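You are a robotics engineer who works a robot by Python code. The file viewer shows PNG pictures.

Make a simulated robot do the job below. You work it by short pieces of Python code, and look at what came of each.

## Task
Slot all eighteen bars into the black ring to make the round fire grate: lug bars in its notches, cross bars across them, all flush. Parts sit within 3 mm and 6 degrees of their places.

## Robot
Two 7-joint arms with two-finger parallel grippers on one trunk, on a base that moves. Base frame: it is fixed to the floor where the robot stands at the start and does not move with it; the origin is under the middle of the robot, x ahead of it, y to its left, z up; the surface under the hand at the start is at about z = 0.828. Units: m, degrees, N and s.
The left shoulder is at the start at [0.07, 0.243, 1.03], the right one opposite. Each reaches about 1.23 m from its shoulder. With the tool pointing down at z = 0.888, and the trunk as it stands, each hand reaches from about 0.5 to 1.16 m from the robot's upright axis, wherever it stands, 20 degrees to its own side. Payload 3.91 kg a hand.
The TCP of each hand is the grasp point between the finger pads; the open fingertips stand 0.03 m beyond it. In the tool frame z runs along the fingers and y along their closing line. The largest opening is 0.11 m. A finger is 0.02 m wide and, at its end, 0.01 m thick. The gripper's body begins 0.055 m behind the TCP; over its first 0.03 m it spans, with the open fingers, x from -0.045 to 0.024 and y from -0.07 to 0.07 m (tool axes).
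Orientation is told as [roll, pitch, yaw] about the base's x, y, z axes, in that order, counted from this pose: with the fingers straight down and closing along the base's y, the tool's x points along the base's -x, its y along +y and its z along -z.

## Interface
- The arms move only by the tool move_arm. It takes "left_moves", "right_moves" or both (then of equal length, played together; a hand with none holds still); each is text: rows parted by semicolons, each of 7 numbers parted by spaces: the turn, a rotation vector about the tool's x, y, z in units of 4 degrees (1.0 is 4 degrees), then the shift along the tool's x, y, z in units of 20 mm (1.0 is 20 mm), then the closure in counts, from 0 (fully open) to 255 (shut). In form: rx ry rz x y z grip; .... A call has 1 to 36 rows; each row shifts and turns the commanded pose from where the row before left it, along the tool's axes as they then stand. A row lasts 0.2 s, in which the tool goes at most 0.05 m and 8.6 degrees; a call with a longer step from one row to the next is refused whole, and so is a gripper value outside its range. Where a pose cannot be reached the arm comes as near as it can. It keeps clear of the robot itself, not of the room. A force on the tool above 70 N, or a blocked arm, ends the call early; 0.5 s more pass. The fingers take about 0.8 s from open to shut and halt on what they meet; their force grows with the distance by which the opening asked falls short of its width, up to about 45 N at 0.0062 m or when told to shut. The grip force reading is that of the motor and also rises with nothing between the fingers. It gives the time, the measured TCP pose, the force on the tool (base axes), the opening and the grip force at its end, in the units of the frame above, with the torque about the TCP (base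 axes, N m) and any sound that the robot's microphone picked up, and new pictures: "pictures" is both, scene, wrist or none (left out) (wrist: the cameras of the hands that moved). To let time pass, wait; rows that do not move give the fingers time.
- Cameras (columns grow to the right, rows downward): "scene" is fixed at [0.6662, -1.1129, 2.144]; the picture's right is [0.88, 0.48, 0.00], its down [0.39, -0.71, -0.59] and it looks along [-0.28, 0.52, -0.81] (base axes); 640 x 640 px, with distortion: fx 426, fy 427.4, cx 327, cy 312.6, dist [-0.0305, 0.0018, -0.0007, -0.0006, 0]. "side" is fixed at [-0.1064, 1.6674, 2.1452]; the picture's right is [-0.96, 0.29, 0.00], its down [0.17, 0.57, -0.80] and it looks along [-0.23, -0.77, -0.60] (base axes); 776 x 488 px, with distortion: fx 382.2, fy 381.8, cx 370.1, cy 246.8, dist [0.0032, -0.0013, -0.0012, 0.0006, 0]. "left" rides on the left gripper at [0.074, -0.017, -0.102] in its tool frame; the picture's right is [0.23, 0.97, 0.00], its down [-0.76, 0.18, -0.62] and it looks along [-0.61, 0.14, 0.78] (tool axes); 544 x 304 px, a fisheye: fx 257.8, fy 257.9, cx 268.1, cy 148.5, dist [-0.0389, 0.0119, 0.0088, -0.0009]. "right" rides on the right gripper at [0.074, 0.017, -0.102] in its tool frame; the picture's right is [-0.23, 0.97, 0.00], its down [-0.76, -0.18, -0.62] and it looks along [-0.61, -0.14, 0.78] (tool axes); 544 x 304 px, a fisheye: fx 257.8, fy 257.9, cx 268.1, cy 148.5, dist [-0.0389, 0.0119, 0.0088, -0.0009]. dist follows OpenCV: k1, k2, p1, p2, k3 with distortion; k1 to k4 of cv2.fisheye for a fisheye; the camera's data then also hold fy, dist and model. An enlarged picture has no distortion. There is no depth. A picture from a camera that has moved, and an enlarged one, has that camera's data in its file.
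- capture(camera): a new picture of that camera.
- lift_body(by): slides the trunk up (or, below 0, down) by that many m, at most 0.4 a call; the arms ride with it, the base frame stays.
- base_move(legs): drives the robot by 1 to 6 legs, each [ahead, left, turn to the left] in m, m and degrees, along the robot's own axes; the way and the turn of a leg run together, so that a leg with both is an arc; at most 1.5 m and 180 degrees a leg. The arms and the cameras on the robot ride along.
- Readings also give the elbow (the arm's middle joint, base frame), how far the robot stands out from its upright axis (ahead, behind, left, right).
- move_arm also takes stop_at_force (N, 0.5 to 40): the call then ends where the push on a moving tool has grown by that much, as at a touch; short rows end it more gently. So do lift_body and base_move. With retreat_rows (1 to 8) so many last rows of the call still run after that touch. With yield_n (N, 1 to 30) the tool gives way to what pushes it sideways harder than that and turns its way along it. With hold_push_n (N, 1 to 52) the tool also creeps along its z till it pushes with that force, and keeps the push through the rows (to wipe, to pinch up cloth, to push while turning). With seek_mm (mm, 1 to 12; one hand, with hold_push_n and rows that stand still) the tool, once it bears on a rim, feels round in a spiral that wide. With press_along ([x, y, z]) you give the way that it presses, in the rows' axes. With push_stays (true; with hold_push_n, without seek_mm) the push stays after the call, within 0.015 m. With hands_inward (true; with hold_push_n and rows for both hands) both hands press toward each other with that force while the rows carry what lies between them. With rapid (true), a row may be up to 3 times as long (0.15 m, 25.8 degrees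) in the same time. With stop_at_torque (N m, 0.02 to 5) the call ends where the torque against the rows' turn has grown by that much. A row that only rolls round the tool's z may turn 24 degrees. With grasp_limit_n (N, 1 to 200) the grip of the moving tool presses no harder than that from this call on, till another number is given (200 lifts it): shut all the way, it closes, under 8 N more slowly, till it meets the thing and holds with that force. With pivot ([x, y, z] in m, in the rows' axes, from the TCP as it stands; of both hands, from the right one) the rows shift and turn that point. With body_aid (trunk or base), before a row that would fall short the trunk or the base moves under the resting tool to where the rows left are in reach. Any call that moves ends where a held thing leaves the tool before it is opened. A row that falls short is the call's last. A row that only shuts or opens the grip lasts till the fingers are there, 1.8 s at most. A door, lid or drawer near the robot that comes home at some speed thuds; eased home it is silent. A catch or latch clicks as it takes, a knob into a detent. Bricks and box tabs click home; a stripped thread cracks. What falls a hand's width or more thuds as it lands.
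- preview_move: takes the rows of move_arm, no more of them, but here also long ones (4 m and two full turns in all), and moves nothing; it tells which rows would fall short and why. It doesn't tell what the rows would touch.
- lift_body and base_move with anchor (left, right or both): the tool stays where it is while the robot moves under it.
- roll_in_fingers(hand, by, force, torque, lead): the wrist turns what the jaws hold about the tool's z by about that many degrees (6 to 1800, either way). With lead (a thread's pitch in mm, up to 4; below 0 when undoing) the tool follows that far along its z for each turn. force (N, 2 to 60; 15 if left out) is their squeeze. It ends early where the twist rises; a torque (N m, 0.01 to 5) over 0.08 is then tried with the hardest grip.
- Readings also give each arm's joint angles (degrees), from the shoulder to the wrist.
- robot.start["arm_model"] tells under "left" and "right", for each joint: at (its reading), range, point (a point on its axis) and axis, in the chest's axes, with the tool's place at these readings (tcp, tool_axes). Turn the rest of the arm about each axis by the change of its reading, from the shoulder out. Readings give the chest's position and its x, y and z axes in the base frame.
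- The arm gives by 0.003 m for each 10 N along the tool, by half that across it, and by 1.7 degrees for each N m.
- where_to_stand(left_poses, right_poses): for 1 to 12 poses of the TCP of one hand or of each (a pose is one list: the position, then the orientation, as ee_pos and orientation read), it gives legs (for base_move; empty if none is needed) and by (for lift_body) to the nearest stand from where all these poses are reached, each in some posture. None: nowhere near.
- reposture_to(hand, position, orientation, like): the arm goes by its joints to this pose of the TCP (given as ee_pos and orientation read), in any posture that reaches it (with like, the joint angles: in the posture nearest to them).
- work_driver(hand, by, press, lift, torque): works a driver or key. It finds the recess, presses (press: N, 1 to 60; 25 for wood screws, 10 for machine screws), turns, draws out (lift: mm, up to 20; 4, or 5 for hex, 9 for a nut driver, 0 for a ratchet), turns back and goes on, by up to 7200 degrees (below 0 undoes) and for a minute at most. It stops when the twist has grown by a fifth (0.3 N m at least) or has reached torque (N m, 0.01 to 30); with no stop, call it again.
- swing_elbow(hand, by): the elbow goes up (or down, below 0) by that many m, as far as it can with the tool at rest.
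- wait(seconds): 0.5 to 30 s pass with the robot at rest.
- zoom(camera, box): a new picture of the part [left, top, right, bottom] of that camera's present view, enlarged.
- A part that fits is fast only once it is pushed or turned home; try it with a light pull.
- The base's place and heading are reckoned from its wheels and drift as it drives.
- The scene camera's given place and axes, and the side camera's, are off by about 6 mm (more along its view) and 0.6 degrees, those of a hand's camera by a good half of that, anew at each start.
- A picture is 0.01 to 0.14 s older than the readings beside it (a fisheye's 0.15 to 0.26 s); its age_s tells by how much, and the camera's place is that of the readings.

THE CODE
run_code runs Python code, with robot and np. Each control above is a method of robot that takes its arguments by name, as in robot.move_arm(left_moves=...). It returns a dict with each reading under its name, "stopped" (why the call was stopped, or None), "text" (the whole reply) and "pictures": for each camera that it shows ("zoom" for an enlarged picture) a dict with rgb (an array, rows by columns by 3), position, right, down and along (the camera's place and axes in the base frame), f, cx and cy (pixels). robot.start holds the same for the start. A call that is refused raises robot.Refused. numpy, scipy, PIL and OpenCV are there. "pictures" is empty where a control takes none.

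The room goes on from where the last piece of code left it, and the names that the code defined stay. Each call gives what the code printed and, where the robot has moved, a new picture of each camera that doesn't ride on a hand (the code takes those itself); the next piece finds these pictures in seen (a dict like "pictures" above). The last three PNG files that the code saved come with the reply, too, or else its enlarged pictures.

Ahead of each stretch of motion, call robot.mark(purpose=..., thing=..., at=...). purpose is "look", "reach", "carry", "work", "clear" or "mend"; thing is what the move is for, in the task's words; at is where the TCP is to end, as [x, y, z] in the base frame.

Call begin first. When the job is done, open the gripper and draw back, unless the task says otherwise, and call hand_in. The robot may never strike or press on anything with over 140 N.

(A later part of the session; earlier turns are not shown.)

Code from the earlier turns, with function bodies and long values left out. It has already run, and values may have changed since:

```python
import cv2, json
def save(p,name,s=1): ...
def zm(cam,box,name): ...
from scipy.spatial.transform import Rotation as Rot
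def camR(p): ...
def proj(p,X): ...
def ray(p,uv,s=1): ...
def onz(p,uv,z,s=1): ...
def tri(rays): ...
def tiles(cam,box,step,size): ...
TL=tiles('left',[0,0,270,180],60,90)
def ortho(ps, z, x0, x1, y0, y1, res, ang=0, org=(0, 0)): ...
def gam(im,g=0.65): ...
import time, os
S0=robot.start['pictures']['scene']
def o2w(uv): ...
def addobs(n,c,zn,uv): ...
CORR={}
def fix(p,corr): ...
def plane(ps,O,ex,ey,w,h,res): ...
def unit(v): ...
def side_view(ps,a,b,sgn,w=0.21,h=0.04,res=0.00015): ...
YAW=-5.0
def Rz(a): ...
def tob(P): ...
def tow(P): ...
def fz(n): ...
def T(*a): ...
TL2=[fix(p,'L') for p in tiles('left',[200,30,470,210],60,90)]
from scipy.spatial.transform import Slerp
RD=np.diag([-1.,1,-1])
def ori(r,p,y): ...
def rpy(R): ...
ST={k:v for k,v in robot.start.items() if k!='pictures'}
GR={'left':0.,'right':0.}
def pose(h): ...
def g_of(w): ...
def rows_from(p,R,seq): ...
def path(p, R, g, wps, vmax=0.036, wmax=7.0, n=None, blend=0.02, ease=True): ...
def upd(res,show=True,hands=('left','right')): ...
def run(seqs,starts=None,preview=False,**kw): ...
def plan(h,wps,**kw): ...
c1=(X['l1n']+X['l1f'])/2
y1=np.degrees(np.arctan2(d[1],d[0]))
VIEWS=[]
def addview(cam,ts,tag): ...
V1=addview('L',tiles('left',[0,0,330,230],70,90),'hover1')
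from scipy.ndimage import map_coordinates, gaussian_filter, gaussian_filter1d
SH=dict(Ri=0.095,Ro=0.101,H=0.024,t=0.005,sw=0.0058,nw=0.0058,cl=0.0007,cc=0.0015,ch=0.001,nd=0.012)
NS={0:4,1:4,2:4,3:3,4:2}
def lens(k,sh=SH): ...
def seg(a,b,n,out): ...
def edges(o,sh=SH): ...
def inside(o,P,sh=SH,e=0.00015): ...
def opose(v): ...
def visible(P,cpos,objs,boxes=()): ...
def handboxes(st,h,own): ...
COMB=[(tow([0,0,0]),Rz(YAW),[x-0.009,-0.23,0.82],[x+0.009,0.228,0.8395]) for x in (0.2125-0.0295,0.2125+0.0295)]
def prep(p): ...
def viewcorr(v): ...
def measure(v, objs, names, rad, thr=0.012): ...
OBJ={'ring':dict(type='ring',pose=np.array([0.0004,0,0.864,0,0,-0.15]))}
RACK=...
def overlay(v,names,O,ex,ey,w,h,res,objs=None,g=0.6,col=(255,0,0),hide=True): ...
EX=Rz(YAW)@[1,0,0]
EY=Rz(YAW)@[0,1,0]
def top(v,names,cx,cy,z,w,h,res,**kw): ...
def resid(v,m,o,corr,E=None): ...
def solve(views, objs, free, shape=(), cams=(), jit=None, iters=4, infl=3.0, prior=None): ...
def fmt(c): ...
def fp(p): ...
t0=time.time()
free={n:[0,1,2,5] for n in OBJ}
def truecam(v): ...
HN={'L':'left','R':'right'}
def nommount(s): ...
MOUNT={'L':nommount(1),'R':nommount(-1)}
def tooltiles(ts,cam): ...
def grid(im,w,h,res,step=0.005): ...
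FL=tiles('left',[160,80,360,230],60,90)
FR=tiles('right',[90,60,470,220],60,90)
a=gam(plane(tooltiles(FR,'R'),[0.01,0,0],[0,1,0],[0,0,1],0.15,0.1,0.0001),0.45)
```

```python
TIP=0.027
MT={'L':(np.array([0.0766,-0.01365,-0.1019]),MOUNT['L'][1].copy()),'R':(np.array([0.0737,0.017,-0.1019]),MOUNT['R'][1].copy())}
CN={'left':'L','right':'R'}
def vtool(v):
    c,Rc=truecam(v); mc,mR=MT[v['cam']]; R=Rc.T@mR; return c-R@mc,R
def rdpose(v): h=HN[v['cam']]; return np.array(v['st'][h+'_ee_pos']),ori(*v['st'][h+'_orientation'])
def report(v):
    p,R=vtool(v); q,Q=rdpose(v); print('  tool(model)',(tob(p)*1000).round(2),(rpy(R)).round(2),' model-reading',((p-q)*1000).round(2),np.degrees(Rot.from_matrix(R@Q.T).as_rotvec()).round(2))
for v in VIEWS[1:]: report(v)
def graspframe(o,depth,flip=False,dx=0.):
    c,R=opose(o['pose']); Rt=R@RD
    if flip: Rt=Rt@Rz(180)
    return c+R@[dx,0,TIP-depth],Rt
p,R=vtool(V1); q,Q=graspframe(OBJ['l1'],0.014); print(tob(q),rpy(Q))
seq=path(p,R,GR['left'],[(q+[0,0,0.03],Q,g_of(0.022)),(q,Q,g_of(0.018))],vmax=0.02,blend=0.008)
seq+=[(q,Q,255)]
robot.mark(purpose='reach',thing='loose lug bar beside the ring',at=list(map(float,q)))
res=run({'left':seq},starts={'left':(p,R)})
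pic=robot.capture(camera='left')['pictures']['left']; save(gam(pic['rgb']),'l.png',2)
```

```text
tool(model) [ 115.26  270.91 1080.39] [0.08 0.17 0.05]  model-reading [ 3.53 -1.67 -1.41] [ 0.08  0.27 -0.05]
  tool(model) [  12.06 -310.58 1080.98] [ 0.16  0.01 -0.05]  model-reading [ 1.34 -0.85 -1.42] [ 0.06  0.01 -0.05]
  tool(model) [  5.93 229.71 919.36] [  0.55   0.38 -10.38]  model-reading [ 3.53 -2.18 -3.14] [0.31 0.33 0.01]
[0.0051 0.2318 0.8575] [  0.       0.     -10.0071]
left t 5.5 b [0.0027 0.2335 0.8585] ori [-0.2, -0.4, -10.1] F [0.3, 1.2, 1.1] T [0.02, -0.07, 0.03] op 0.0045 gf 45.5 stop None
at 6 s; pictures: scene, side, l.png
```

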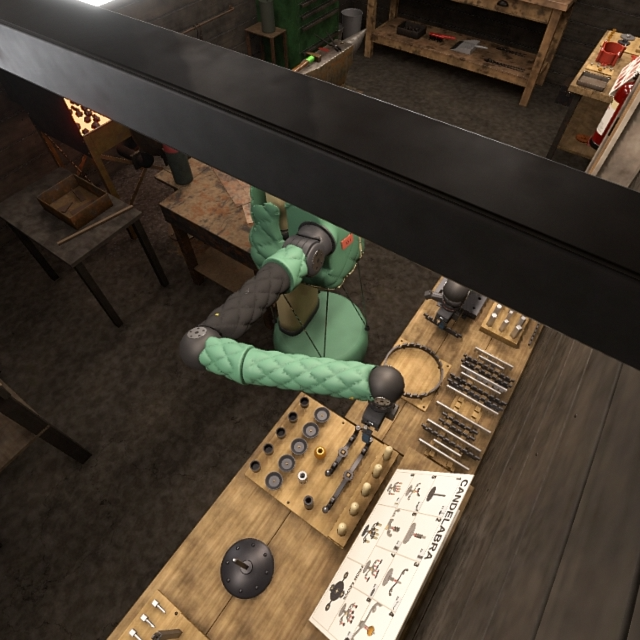

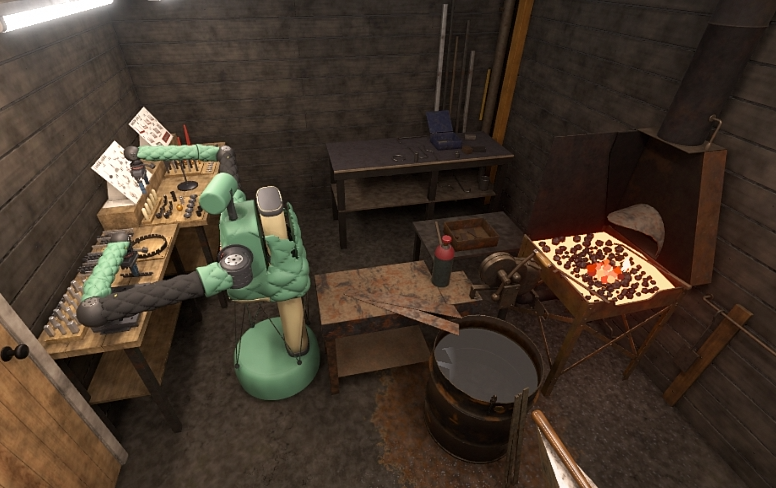

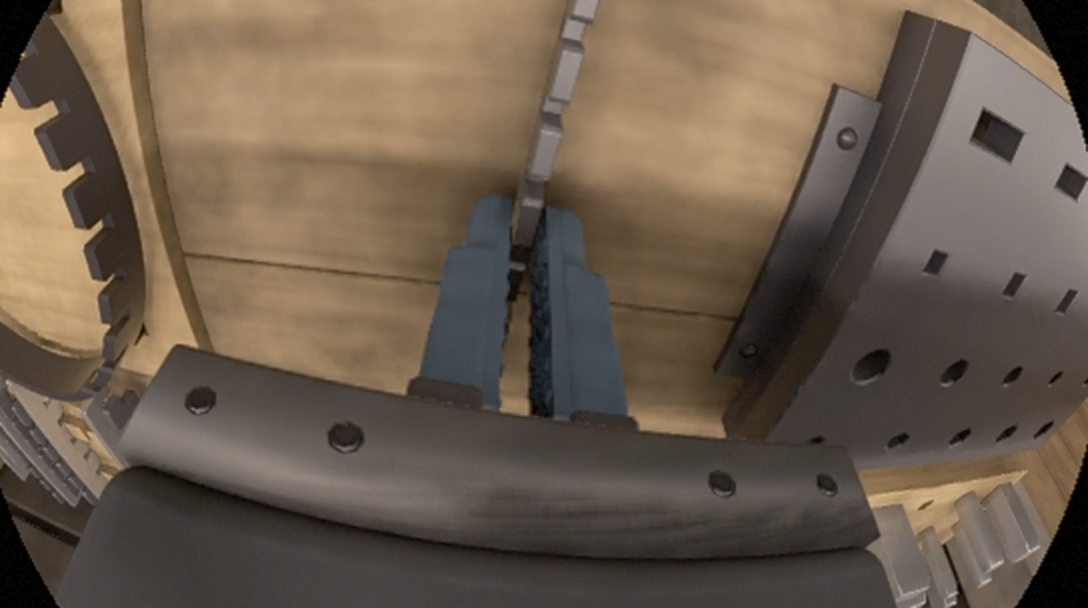

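```python
def autotiles(h,objs,names,size=100,maxn=16):
    cam=CN[h]; nat=robot.capture(camera=h)['pictures'][h]; q=fix(nat,CORR[cam]); pts=[]
    for n in names:
        o=objs[n]; E=edges(o); c,R=opose(o['pose']); pts.append(E[:,:3]@R.T+c)
    P=np.vstack(pts); P=P[visible(P,q['position'],[],handboxes(ST,h,True))]; uv=proj(q,P)
    ok=(uv[:,0]>-10)&(uv[:,0]<554)&(uv[:,1]>-25)&(uv[:,1]<304); uv=np.clip(uv[ok],[8,8],[536,296]); ts=[]
    cand=[(x,y) for x in np.linspace(0,544-size,23).astype(int) for y in np.linspace(0,304-size,11).astype(int)]
    while len(uv)>5 and len(ts)<maxn:
        cnt=[((uv[:,0]>=x+6)&(uv[:,0]<=x+size-6)&(uv[:,1]>=y+6)&(uv[:,1]<=y+size-6)) for x,y in cand]; i=int(np.argmax([c.sum() for c in cnt]))
        if cnt[i].sum()<6: break
        x,y=cand[i]; ts.append(robot.zoom(camera=h,box=[int(x),int(y),int(x+size),int(y+size)])['pictures']['zoom']); uv=uv[~cnt[i]]
    return nat,ts
def setpose(o,c,R): o['pose']=np.r_[tob(c),Rot.from_matrix(Rz(YAW).T@R).as_euler('xyz',degrees=True)]
HELD={}   # hand -> (name, pos in tool, rot in tool)
LASTJ={'L':V1['jit'].copy(),'R':VIEWS[2]['jit'].copy()}
def carry_obj(v):
    h=HN[v['cam']]
    if h in HELD:
        n,c,R=HELD[h]; p,Q=vtool(v); setpose(OBJ[n],p+Q@c,Q@R)
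def fitview(v,static,rads=(0.003,0.0018,0.001,0.0006,0.0005)):
    for rad in rads:
        carry_obj(v); v['M']=measure(v,OBJ,static,rad); stats,sd=solve([v],OBJ,{},jit=(0.003,0.5),iters=3)
    carry_obj(v); LASTJ[v['cam']]=v['jit'].copy()
    print(' view',stats,'sd',fmt(np.array([sd[('j',0,d)] for d in range(6)])),'jit',fmt(v['jit'])); report(v)
def fitheld(v,rads=(0.002,0.0012,0.0007,0.0005),dofs=(0,1,2,4,5)):
    h=HN[v['cam']]; n=HELD[h][0]; M=v['M']
    for rad in rads:
        v['M']=measure(v,OBJ,[n],rad); stats,sd=solve([v],OBJ,{n:list(dofs)},iters=3,prior=(0.002,1.0))
    v['Mh']=v['M']; v['M']=M; p,Q=vtool(v); c,R=opose(OBJ[n]['pose']); HELD[h]=(n,Q.T@(c-p),Q.T@R)
    print(' held',stats,'in tool',(HELD[h][1]*1000).round(2),Rot.from_matrix(RD@HELD[h][2]).as_euler('xyz',degrees=True).round(2),'sd',[round(float(sd[('o',n,d)]*(1000 if d<3 else 1)),2) for d in dofs],'\n  pose',fp(OBJ[n]['pose']))
def look(h,static,tag,extra=(),maxn=14):
    cam=CN[h]; nat=robot.capture(camera=h)['pictures'][h]
    v=dict(cam=cam,tiles=[nat],tag=tag,st=dict(ST),jit=LASTJ[cam].copy(),nat=nat); carry_obj(v)
    nat,ts=autotiles(h,OBJ,list(static)+list(extra)+([HELD[h][0]] if h in HELD else []),maxn=maxn); v['tiles']=ts; VIEWS.append(v)
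    fitview(v,static); return v
def grasped(h,n,p,Q):
    c,R=opose(OBJ[n]['pose']); HELD[h]=(n,Q.T@(c-p),Q.T@R)
grasped('left','l1',q,Q)
RK=[b for b in RACK]
v=look('left',['ring']+RK,'grip l1'); fitheld(v)
save(top(v,['l1'],-0.03,0.232,0.8445,0.06,0.11,0.0001),'o1.png'); save(top(v,['ring'],0,0.05,0.863,0.16,0.22,0.0002),'o2.png')
```

```text
view [('L', 'grip l1', 491, 0.085)] sd [0.25 0.19 0.23 0.09 0.04 0.05] jit [ 1.66 -0.39  1.43 -0.01 -0.17 -0.16]
  tool(model) [  5.91 232.28 856.47] [ -0.47  -0.07 -10.07]  model-reading [ 3.13 -1.52 -2.03] [-0.21  0.37  0.03]
 held [('L', 'grip l1', 34, 0.062)] in tool [-0.52 -0.14 13.99] [ 0.   -0.26  0.06] sd [0.84, 0.26, 1.74, 0.98, 0.33] 
  pose [  6.42 231.98 842.48  -0.47  -0.33  -5.01]
at 6 s; pictures: o1.png, o2.png
```

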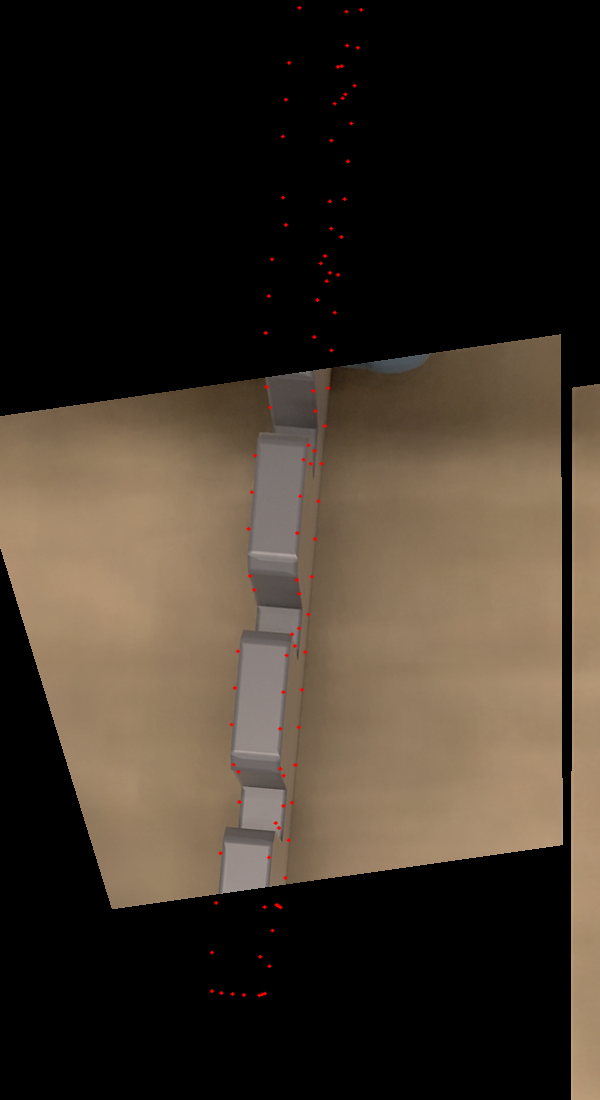

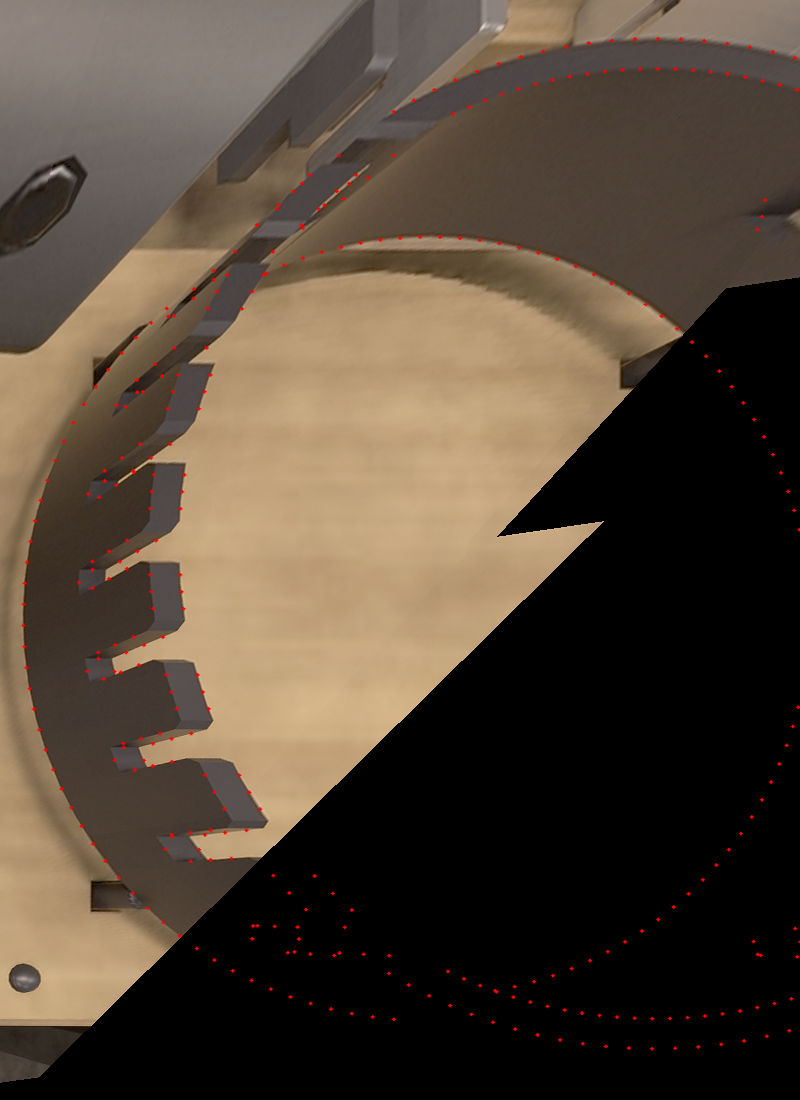

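```python
_edges0=edges
def edges(o,sh=SH):
    E=_edges0(o,sh)
    if o['type']!='lug': return E
    out=[E]; n=NS[o['k']]; w=sh['sw']/2; t=sh['t']/2*0.65
    for j in range(-n,n+1):
        for e in (-1,1):
            seg([0.02*j+e*w,-t,-sh['H']/2],[0.02*j+e*w,t,-sh['H']/2],3,out)
            seg([0.02*j+e*w,-t,-sh['ch']],[0.02*j+e*w,t,-sh['ch']],3,out)
            seg([0.02*j+e*(w+sh['ch']),-t,0],[0.02*j+e*(w+sh['ch']),t,0],3,out)
    return np.vstack(out)
_inside0=inside
def inside(o,P,sh=SH,e=0.00015):
    b=_inside0(o,P,sh,e)
    if o['type']=='lug':
        x,z=P[...,0],P[...,2]; dx=np.abs(x-0.02*np.round(x/0.02))
        b&=~((np.abs(x)<0.02*NS[o['k']]+0.01)&((dx-sh['sw']/2)-z<sh['ch']+e)&(z>-0.003))
    return b
SH['ch']=0.0012
def seat(kind,i,dz=0.):
    c,R=opose(OBJ['ring']['pose'])
    if kind=='lug': return c+R@[0.02*i,0,dz],R@Rz(90)
    return c+R@[0,0.02*i,dz],R
def toolfor(h,c,R):
    n,hc,hR=HELD[h]; Q=R@hR.T; return c-Q@hc,Q
# until better measured, the bar is where it stood when gripped
pv,Qv=vtool(v); OBJ['l1']['pose']=np.array([0.00509,0.23198,0.84446,-0.47,0,-5.01]); grasped('left','l1',pv,Qv)
q,Q=toolfor('left',*seat('lug',-3,0.028)); print(tob(q),rpy(Q))
mid=lambda A,B,f: Slerp([0,1],Rot.from_matrix([A,B]))(f).as_matrix()
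seq=path(pv,Qv,255,[(pv+[0,0,0.05],Qv,255),(pv*0.8+q*0.2+[0,0,0.065],mid(Qv,Q,0.2),255),(q+[0,0,0.02],Q,255),(q,Q,255)],vmax=0.03,blend=0.015)
print(len(seq),run({'left':seq},starts={'left':(pv,Qv)},preview=True))
robot.mark(purpose='carry',thing='lug bar to its notches in the ring',at=list(map(float,q)))
res=run({'left':seq},starts={'left':(pv,Qv)})
v=look('left',['ring']+RK,'hover l1'); fitheld(v)
save(gam(v['nat']['rgb']),'l.png',2); save(top(v,['ring','l1'],0,0,0.863,0.24,0.24,0.0002),'o2.png')
```

```text
[-0.059   0.0004  0.9031] [-0.0088  0.0082 84.6308]
18 every row is in reach
left t 9.5 b [-0.0633  0.0025  0.9064] ori [-0.3, -0.1, 84.5] F [0.2, 0.0, -1.7] T [0.04, 0.04, -0.02] op 0.0045 gf 45.2 stop None 
 view [('L', 'hover l1', 703, 0.188)] sd [0.2  0.23 0.23 0.06 0.05 0.04] jit [-0.8  -4.22 -0.51 -0.83  0.22 -0.47]
  tool(model) [-61.12   2.67 904.24] [-0.09 -0.62 85.07]  model-reading [ 2.15 -0.02 -2.16] [0.53 0.16 0.57]
 held [('L', 'hover l1', 78, 0.051)] in tool [ 0.96  0.05 11.59] [-0.   -0.31 -0.19] sd [0.19, 0.19, 0.55, 0.63, 0.26] 
  pose [-61.14   1.83 892.64  -0.09  -0.93  89.88]
at 9 s; pictures: scene, side, l.png, o2.png
```

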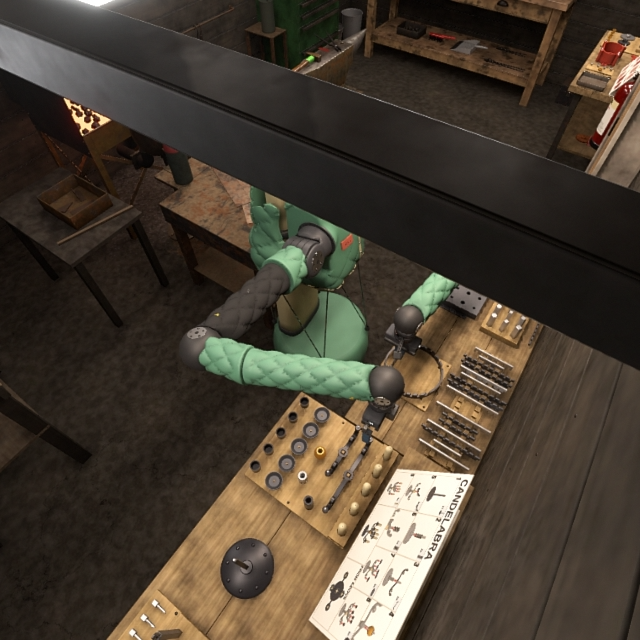

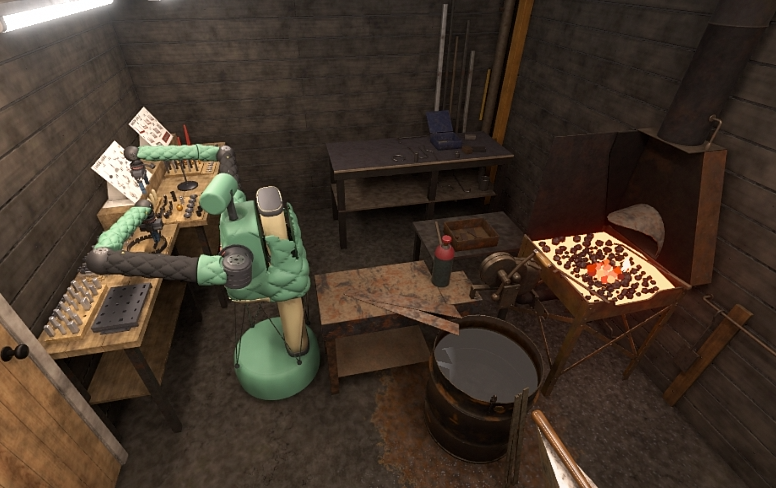

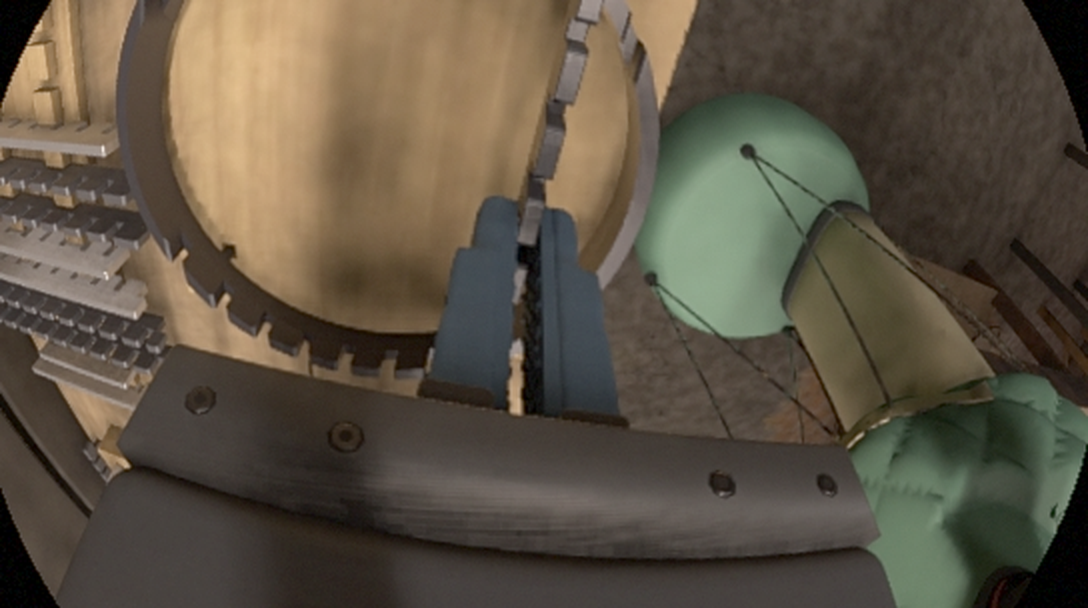

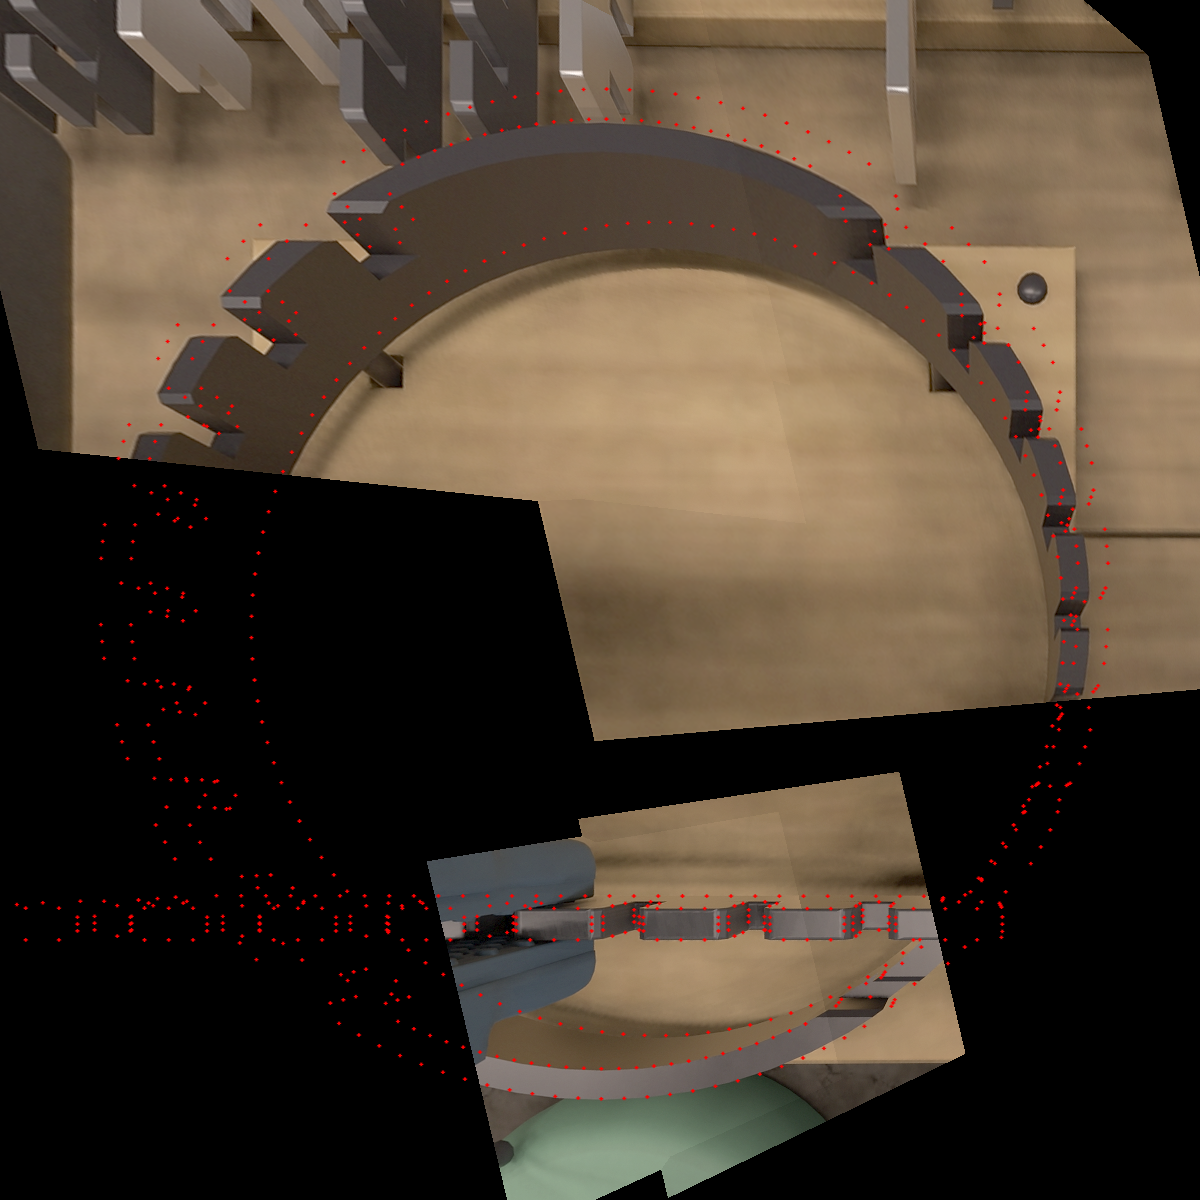

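```python
VIEWS.pop(); VIEWS.pop()
upd(robot.wait(seconds=0.5))
LASTJ['L']=V1['jit'].copy()
v=look('left',['ring']+RK,'hover l1'); fitheld(v)
save(gam(v['nat']['rgb']),'l.png',2); save(top(v,['ring','l1'],0,0,0.863,0.24,0.24,0.0002),'o2.png')
```

```text
left t 10.0 b [-0.0632  0.0024  0.9066] ori [-0.3, -0.1, 84.4] F [0.7, 0.0, -1.5] T [0.0, -0.01, 0.01] op 0.0045 gf 45.4 stop None 
right t 10.0 b [ 0.0107 -0.31    1.0822] ori [0.2, 0.1, 0.0] F [-0.1, -0.1, -0.4] T [-0.01, -0.02, -0.01] op 0.1099 gf 0.0 stop None 
 view [('L', 'hover l1', 583, 0.191)] sd [0.16 0.26 0.17 0.07 0.04 0.03] jit [-1.05 -2.68 -1.42  0.38  0.34 -0.65]
  tool(model) [-60.72   1.   904.47] [-0.37  0.56 85.22]  model-reading [ 2.4  -1.61 -2.13] [-0.67 -0.    0.82]
 held [('L', 'hover l1', 79, 0.054)] in tool [ 0.98  0.05 11.46] [-0.   -0.35 -0.16] sd [0.19, 0.18, 0.58, 0.64, 0.26] 
  pose [-60.7   -0.09 893.02  -0.37   0.22  90.07]
at 10 s; pictures: scene, side, l.png, o2.png
```

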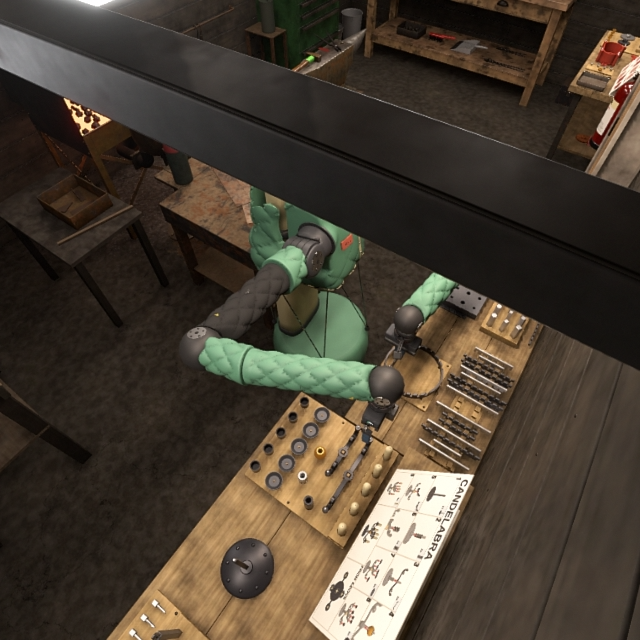

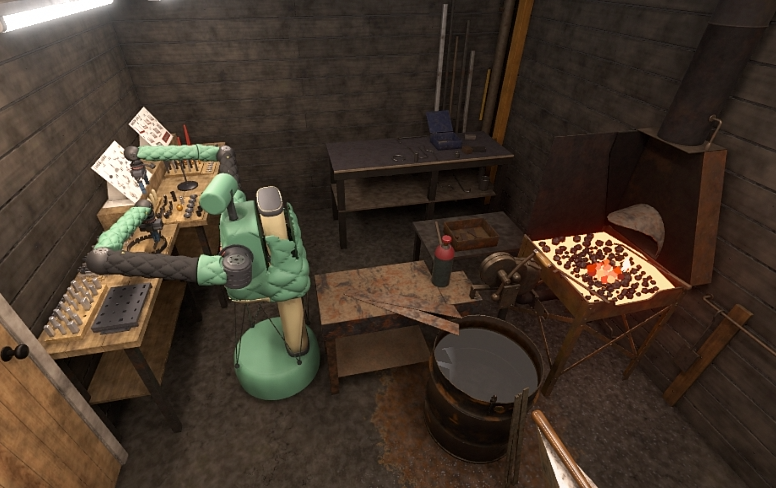

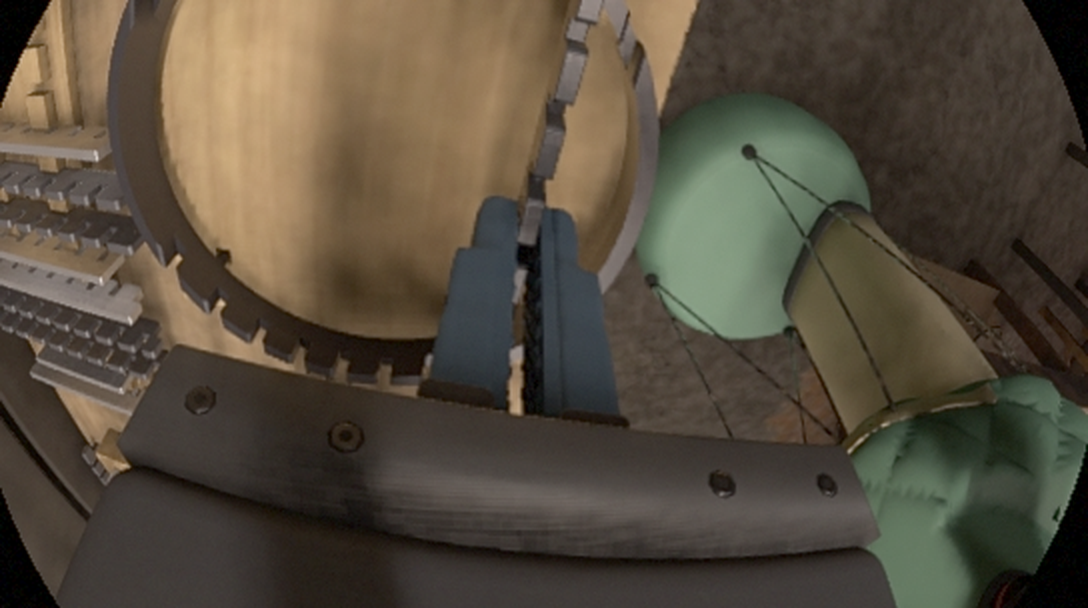

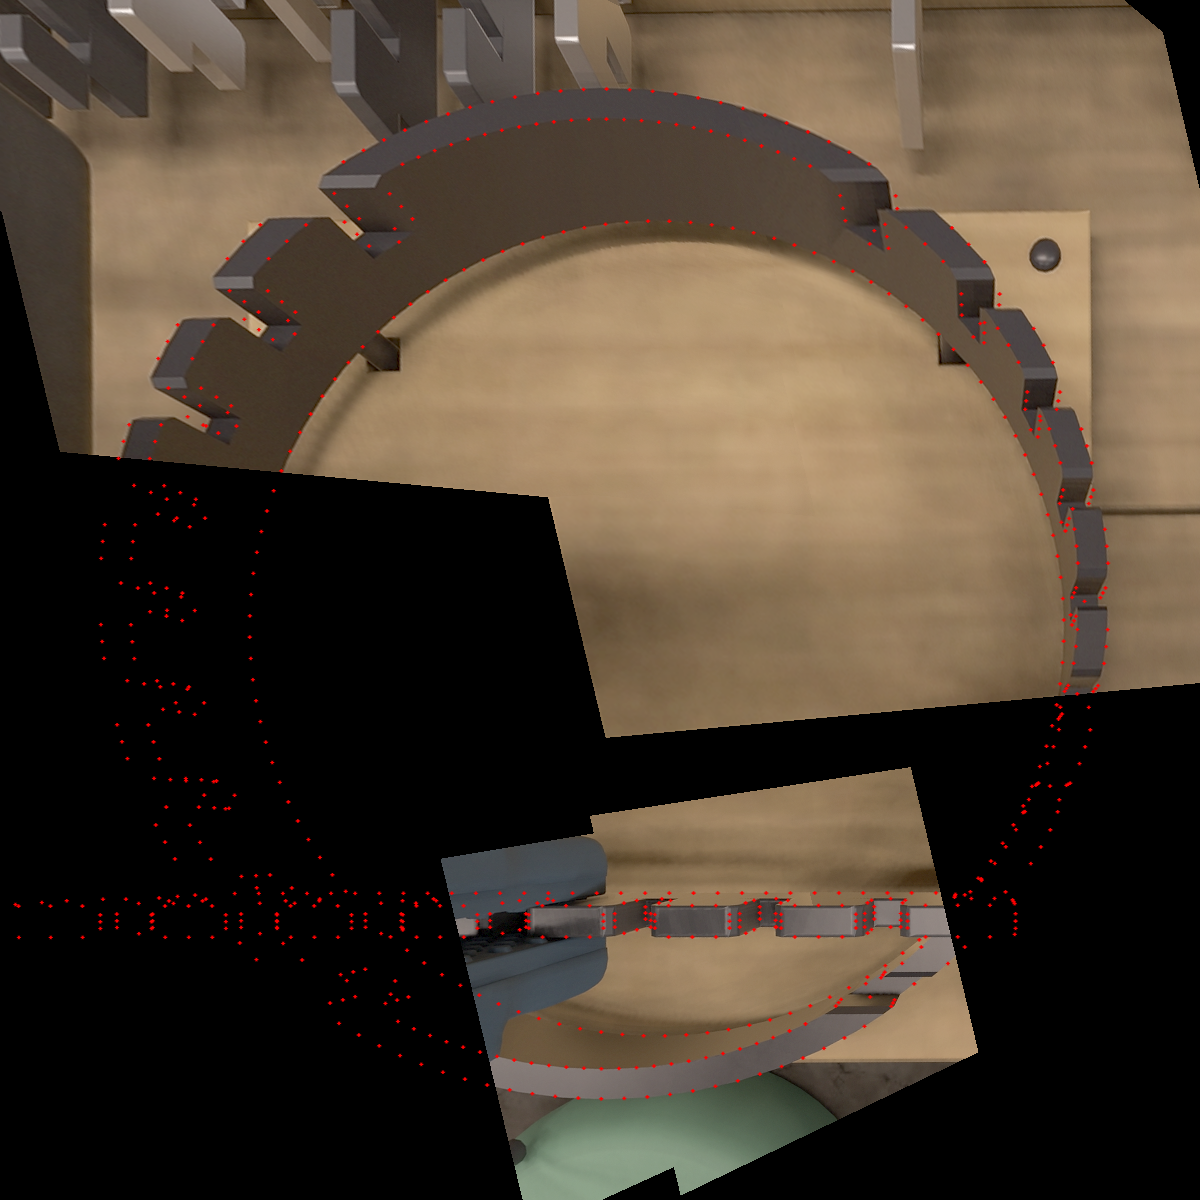

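```python
def settool(v,p,R):
    mc,mR=MT[v['cam']]; c=p+R@mc; Rc=mR@R.T; p0=v['tiles'][0]; R0_=camR(p0)
    corr=np.r_[R0_@(c-p0['position']),Rot.from_matrix(R0_@Rc.T).as_rotvec()]; v['jit']=corr-CORR[v['cam']]
def score(v,names):
    M=measure(v,OBJ,names,0.0006); corr=viewcorr(v); return sum(float(np.exp(-0.5*(resid(v,m,OBJ[n],corr))**2).sum()) for n,m in M.items())
def fitview(v,static,rads=(0.003,0.003,0.002,0.0015,0.001,0.001,0.0006,0.0005),starts=None,quiet=False):
    best=None
    for j0 in (starts or [v['jit'].copy()]):
        v['jit']=j0.copy()
        for rad in rads:
            carry_obj(v); v['M']=measure(v,OBJ,static,rad); stats,sd=solve([v],OBJ,{},jit=(0.004,0.6),iters=3)
        s=score(v,static)
        if not quiet: print('   try',round(s),stats[0][2:],fmt(v['jit']))
        if best is None or s>best[0]: best=(s,v['jit'].copy(),v['M'],stats,sd)
    s,v['jit'],v['M'],stats,sd=best; carry_obj(v); LASTJ[v['cam']]=v['jit'].copy()
    print(' view',stats,'score',round(s),'sd',fmt(np.array([sd[('j',0,d)] for d in range(6)])),'jit',fmt(v['jit']))
    if v['cam'] in 'LR': report(v)
pr,Rr=rdpose(v); starts=[]
for dx,dy in [(0,0),(0.002,0),(-0.002,0),(0,0.002),(0,-0.002)]:
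    settool(v,pr+[0.002+dx,-0.001+dy,-0.002],Rr); starts.append(v['jit'].copy())
fitview(v,['ring'],starts=starts); fitview(v,['ring']+RK,rads=(0.001,0.0006,0.0005)); fitheld(v)
save(top(v,['ring','l1']+RK,0.08,0,0.863,0.3,0.36,0.00025),'o2.png')
```

```text
try 213 (224, 0.031) [-0.4  -2.98 -1.28  0.09 -0.09 -0.04]
   try 213 (224, 0.032) [-0.4  -2.99 -1.28  0.08 -0.08 -0.04]
   try 213 (224, 0.032) [-0.4  -2.98 -1.27  0.09 -0.09 -0.04]
   try 213 (224, 0.033) [-0.4  -2.98 -1.27  0.09 -0.09 -0.04]
   try 213 (224, 0.034) [-0.4  -2.98 -1.28  0.09 -0.08 -0.04]
 view [('L', 'hover l1', 224, 0.032)] score 213 sd [0.51 0.55 0.37 0.15 0.14 0.13] jit [-0.4  -2.99 -1.28  0.08 -0.08 -0.04]
  tool(model) [-60.53   1.4  904.56] [-0.26  0.28 84.48]  model-reading [ 2.62 -1.23 -2.04] [-0.37  0.08  0.08]
   try 1194 (1432, 0.076) [-0.38 -2.96 -1.25  0.12 -0.08 -0.09]
 view [('L', 'hover l1', 1432, 0.076)] score 1194 sd [0.1  0.14 0.11 0.04 0.02 0.02] jit [-0.38 -2.96 -1.25  0.12 -0.08 -0.09]
  tool(model) [-60.55   1.37 904.51] [-0.29  0.31 84.52]  model-reading [ 2.6  -1.26 -2.09] [-0.41  0.05  0.12]
 held [('L', 'hover l1', 79, 0.054)] in tool [ 0.99  0.05 11.43] [-0.   -0.35 -0.15] sd [0.19, 0.18, 0.58, 0.65, 0.26] 
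  pose [-60.55   0.32 893.08  -0.3   -0.04  89.36]
at 10 s; pictures: o2.png
```

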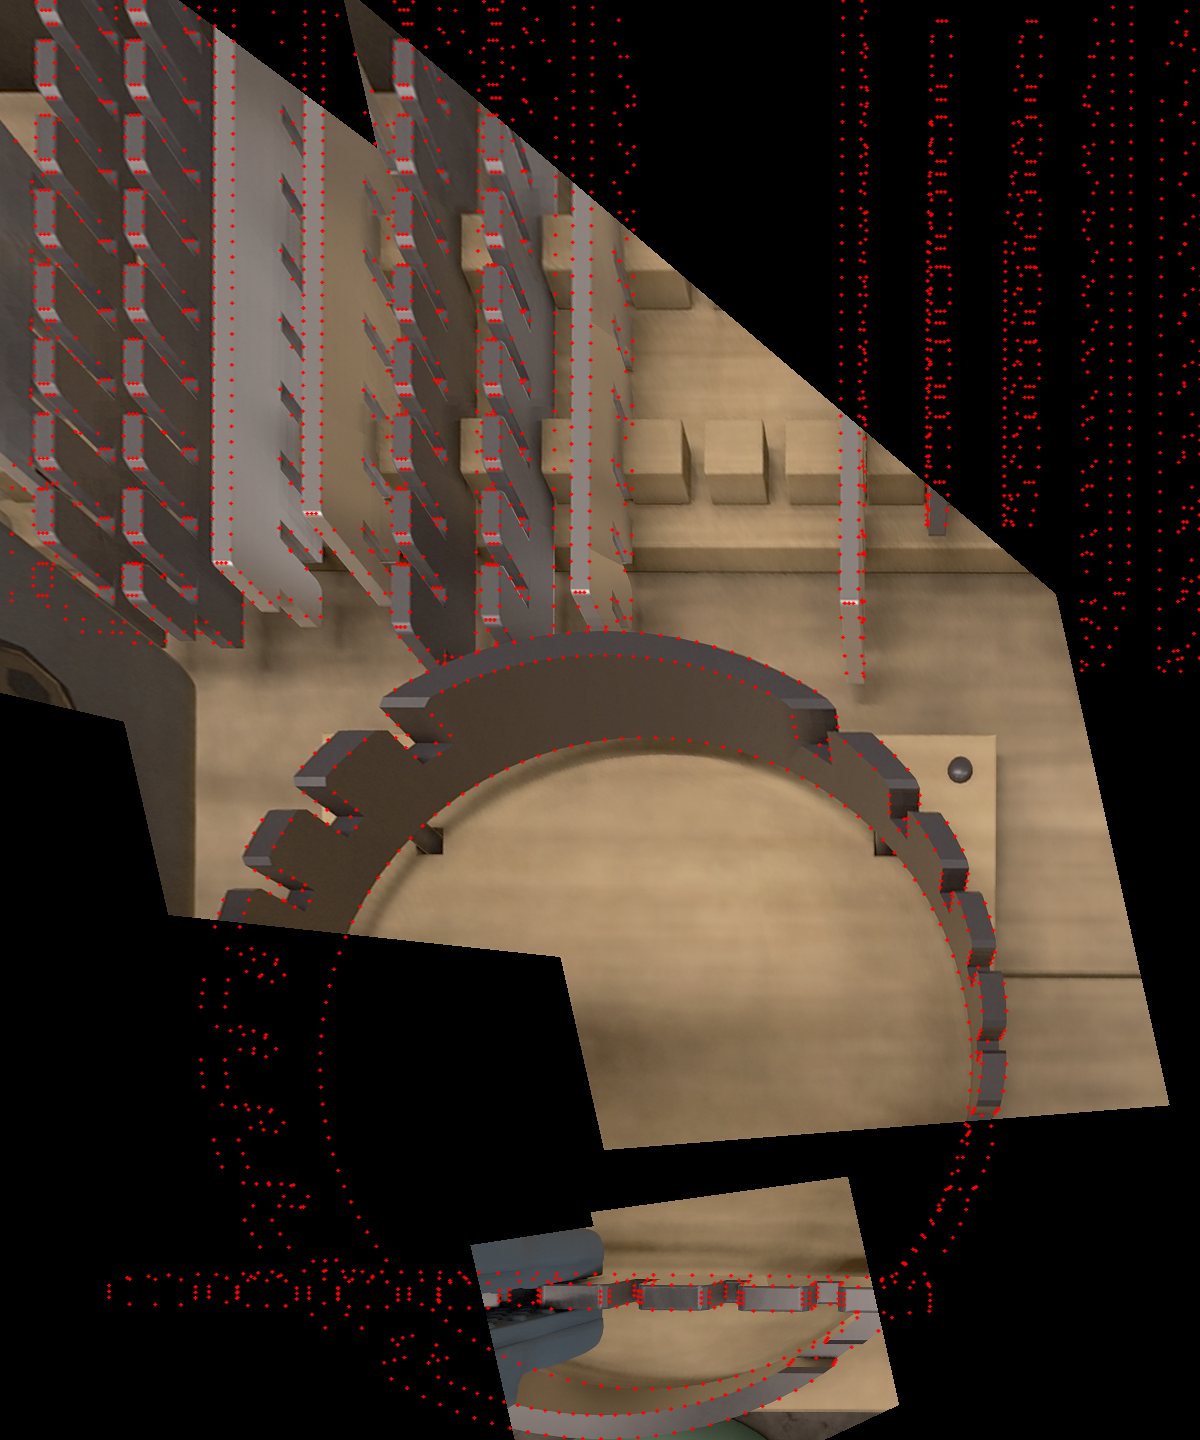

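```python
def objpts(names):
    pts=[]
    for n in names:
        o=OBJ[n]; E=edges(o); c,R=opose(o['pose']); pts.append(E[:,:3]@R.T+c)
    return np.vstack(pts)
def sceneview(names,tag):
    uv=proj(fix(S0,'S'),objpts(names)); lo=uv.min(0)-3; hi=uv.max(0)+3; ts=[]
    nx,ny=[int(max(1,np.ceil((hi[k]-lo[k]-100)/90+1))) for k in (0,1)]
    for x in (np.linspace(lo[0],hi[0]-100,nx) if nx>1 else [(lo[0]+hi[0])/2-50]):
        for y in (np.linspace(lo[1],hi[1]-100,ny) if ny>1 else [(lo[1]+hi[1])/2-50]):
            ts.append(robot.zoom(camera='scene',box=[int(x),int(y),int(x)+100,int(y)+100])['pictures']['zoom'])
    return dict(cam='S',tiles=ts,tag=tag,st=dict(ST),jit=np.zeros(6))
def otherview(h,names,static,tag,maxn=5):
    cam=CN[h]; nat,ts=autotiles(h,OBJ,names,size=90,maxn=maxn); w=dict(cam=cam,tiles=ts,tag=tag,st=dict(ST),jit=LASTJ[cam].copy(),nat=nat)
    for rad in (0.0015,0.001,0.0006,0.0005):
        w['M']=measure(w,OBJ,static,rad); stats,sd=solve([w],OBJ,{},jit=(0.002,0.3),iters=2)
    LASTJ[cam]=w['jit'].copy(); print(' observer',stats,fmt(w['jit'])); return w
def fitobj(views,names,rads=(0.002,0.0012,0.0007,0.0005),dofs=(0,1,2,4,5),prior=(0.002,1.0),show=True):
    keep=[w.get('M') for w in views]
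    for rad in rads:
        for w in views: w['M']=measure(w,OBJ,names,rad)
        stats,sd=solve(views,OBJ,{n:list(dofs) for n in names},iters=3,prior=prior)
    for w,M in zip(views,keep): w['Mh']=w['M']; w['M']=M
    if show:
        print(' obj',stats)
        for n in names: print('  ',n,fp(OBJ[n]['pose']),'sd',[round(float(sd[('o',n,d)]*(1000 if d<3 else 1)),2) for d in dofs])
def reheld(v):
    h=HN[v['cam']]; n=HELD[h][0]; p,Q=vtool(v); c,R=opose(OBJ[n]['pose']); HELD[h]=(n,Q.T@(c-p),Q.T@R)
    print('   in tool',(HELD[h][1]*1000).round(2),Rot.from_matrix(RD@HELD[h][2]).as_euler('xyz',degrees=True).round(2))
vs=sceneview(['ring','l1'],'hover l1'); vr=otherview('right',['ring','l1'],['ring']+RK,'hover l1')
for ws in ([vs],[vr],[v],[vs,vr,v]): fitobj(ws,['l1'])
reheld(v)
save(top(vs,['ring','l1'],-0.02,0,0.893,0.24,0.16,0.0002),'o1.png');save(top(vr,['ring','l1'],-0.02,0,0.893,0.24,0.16,0.0002),'o2.png')
```

```text
observer [('R', 'hover l1', 996, 0.107)] [-0.03 -0.04  0.01  0.    0.02  0.02]
 obj [('S', 'hover l1', 1, 0.0)]
   l1 [-60.55   0.32 893.08  -0.3   -0.04  89.36] sd [2.0, 2.0, 2.0, 1.0, 1.0]
 obj [('R', 'hover l1', 111, 0.131)]
   l1 [-60.38   0.1  893.21  -0.3    0.1   89.26] sd [0.26, 1.36, 1.38, 0.66, 0.27]
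 obj [('L', 'hover l1', 79, 0.047)]
   l1 [-60.56   0.37 892.84  -0.3   -0.05  89.35] sd [0.19, 0.18, 0.58, 0.63, 0.26]
 obj [('S', 'hover l1', 1, 0.0), ('R', 'hover l1', 116, 0.138), ('L', 'hover l1', 79, 0.064)]
   l1 [-60.54   0.31 893.05  -0.3    0.04  89.38] sd [0.15, 0.14, 0.42, 0.44, 0.18]
   in tool [ 1.    0.04 11.46] [-0.   -0.27 -0.14]
at 10 s; pictures: o1.png, o2.png
```

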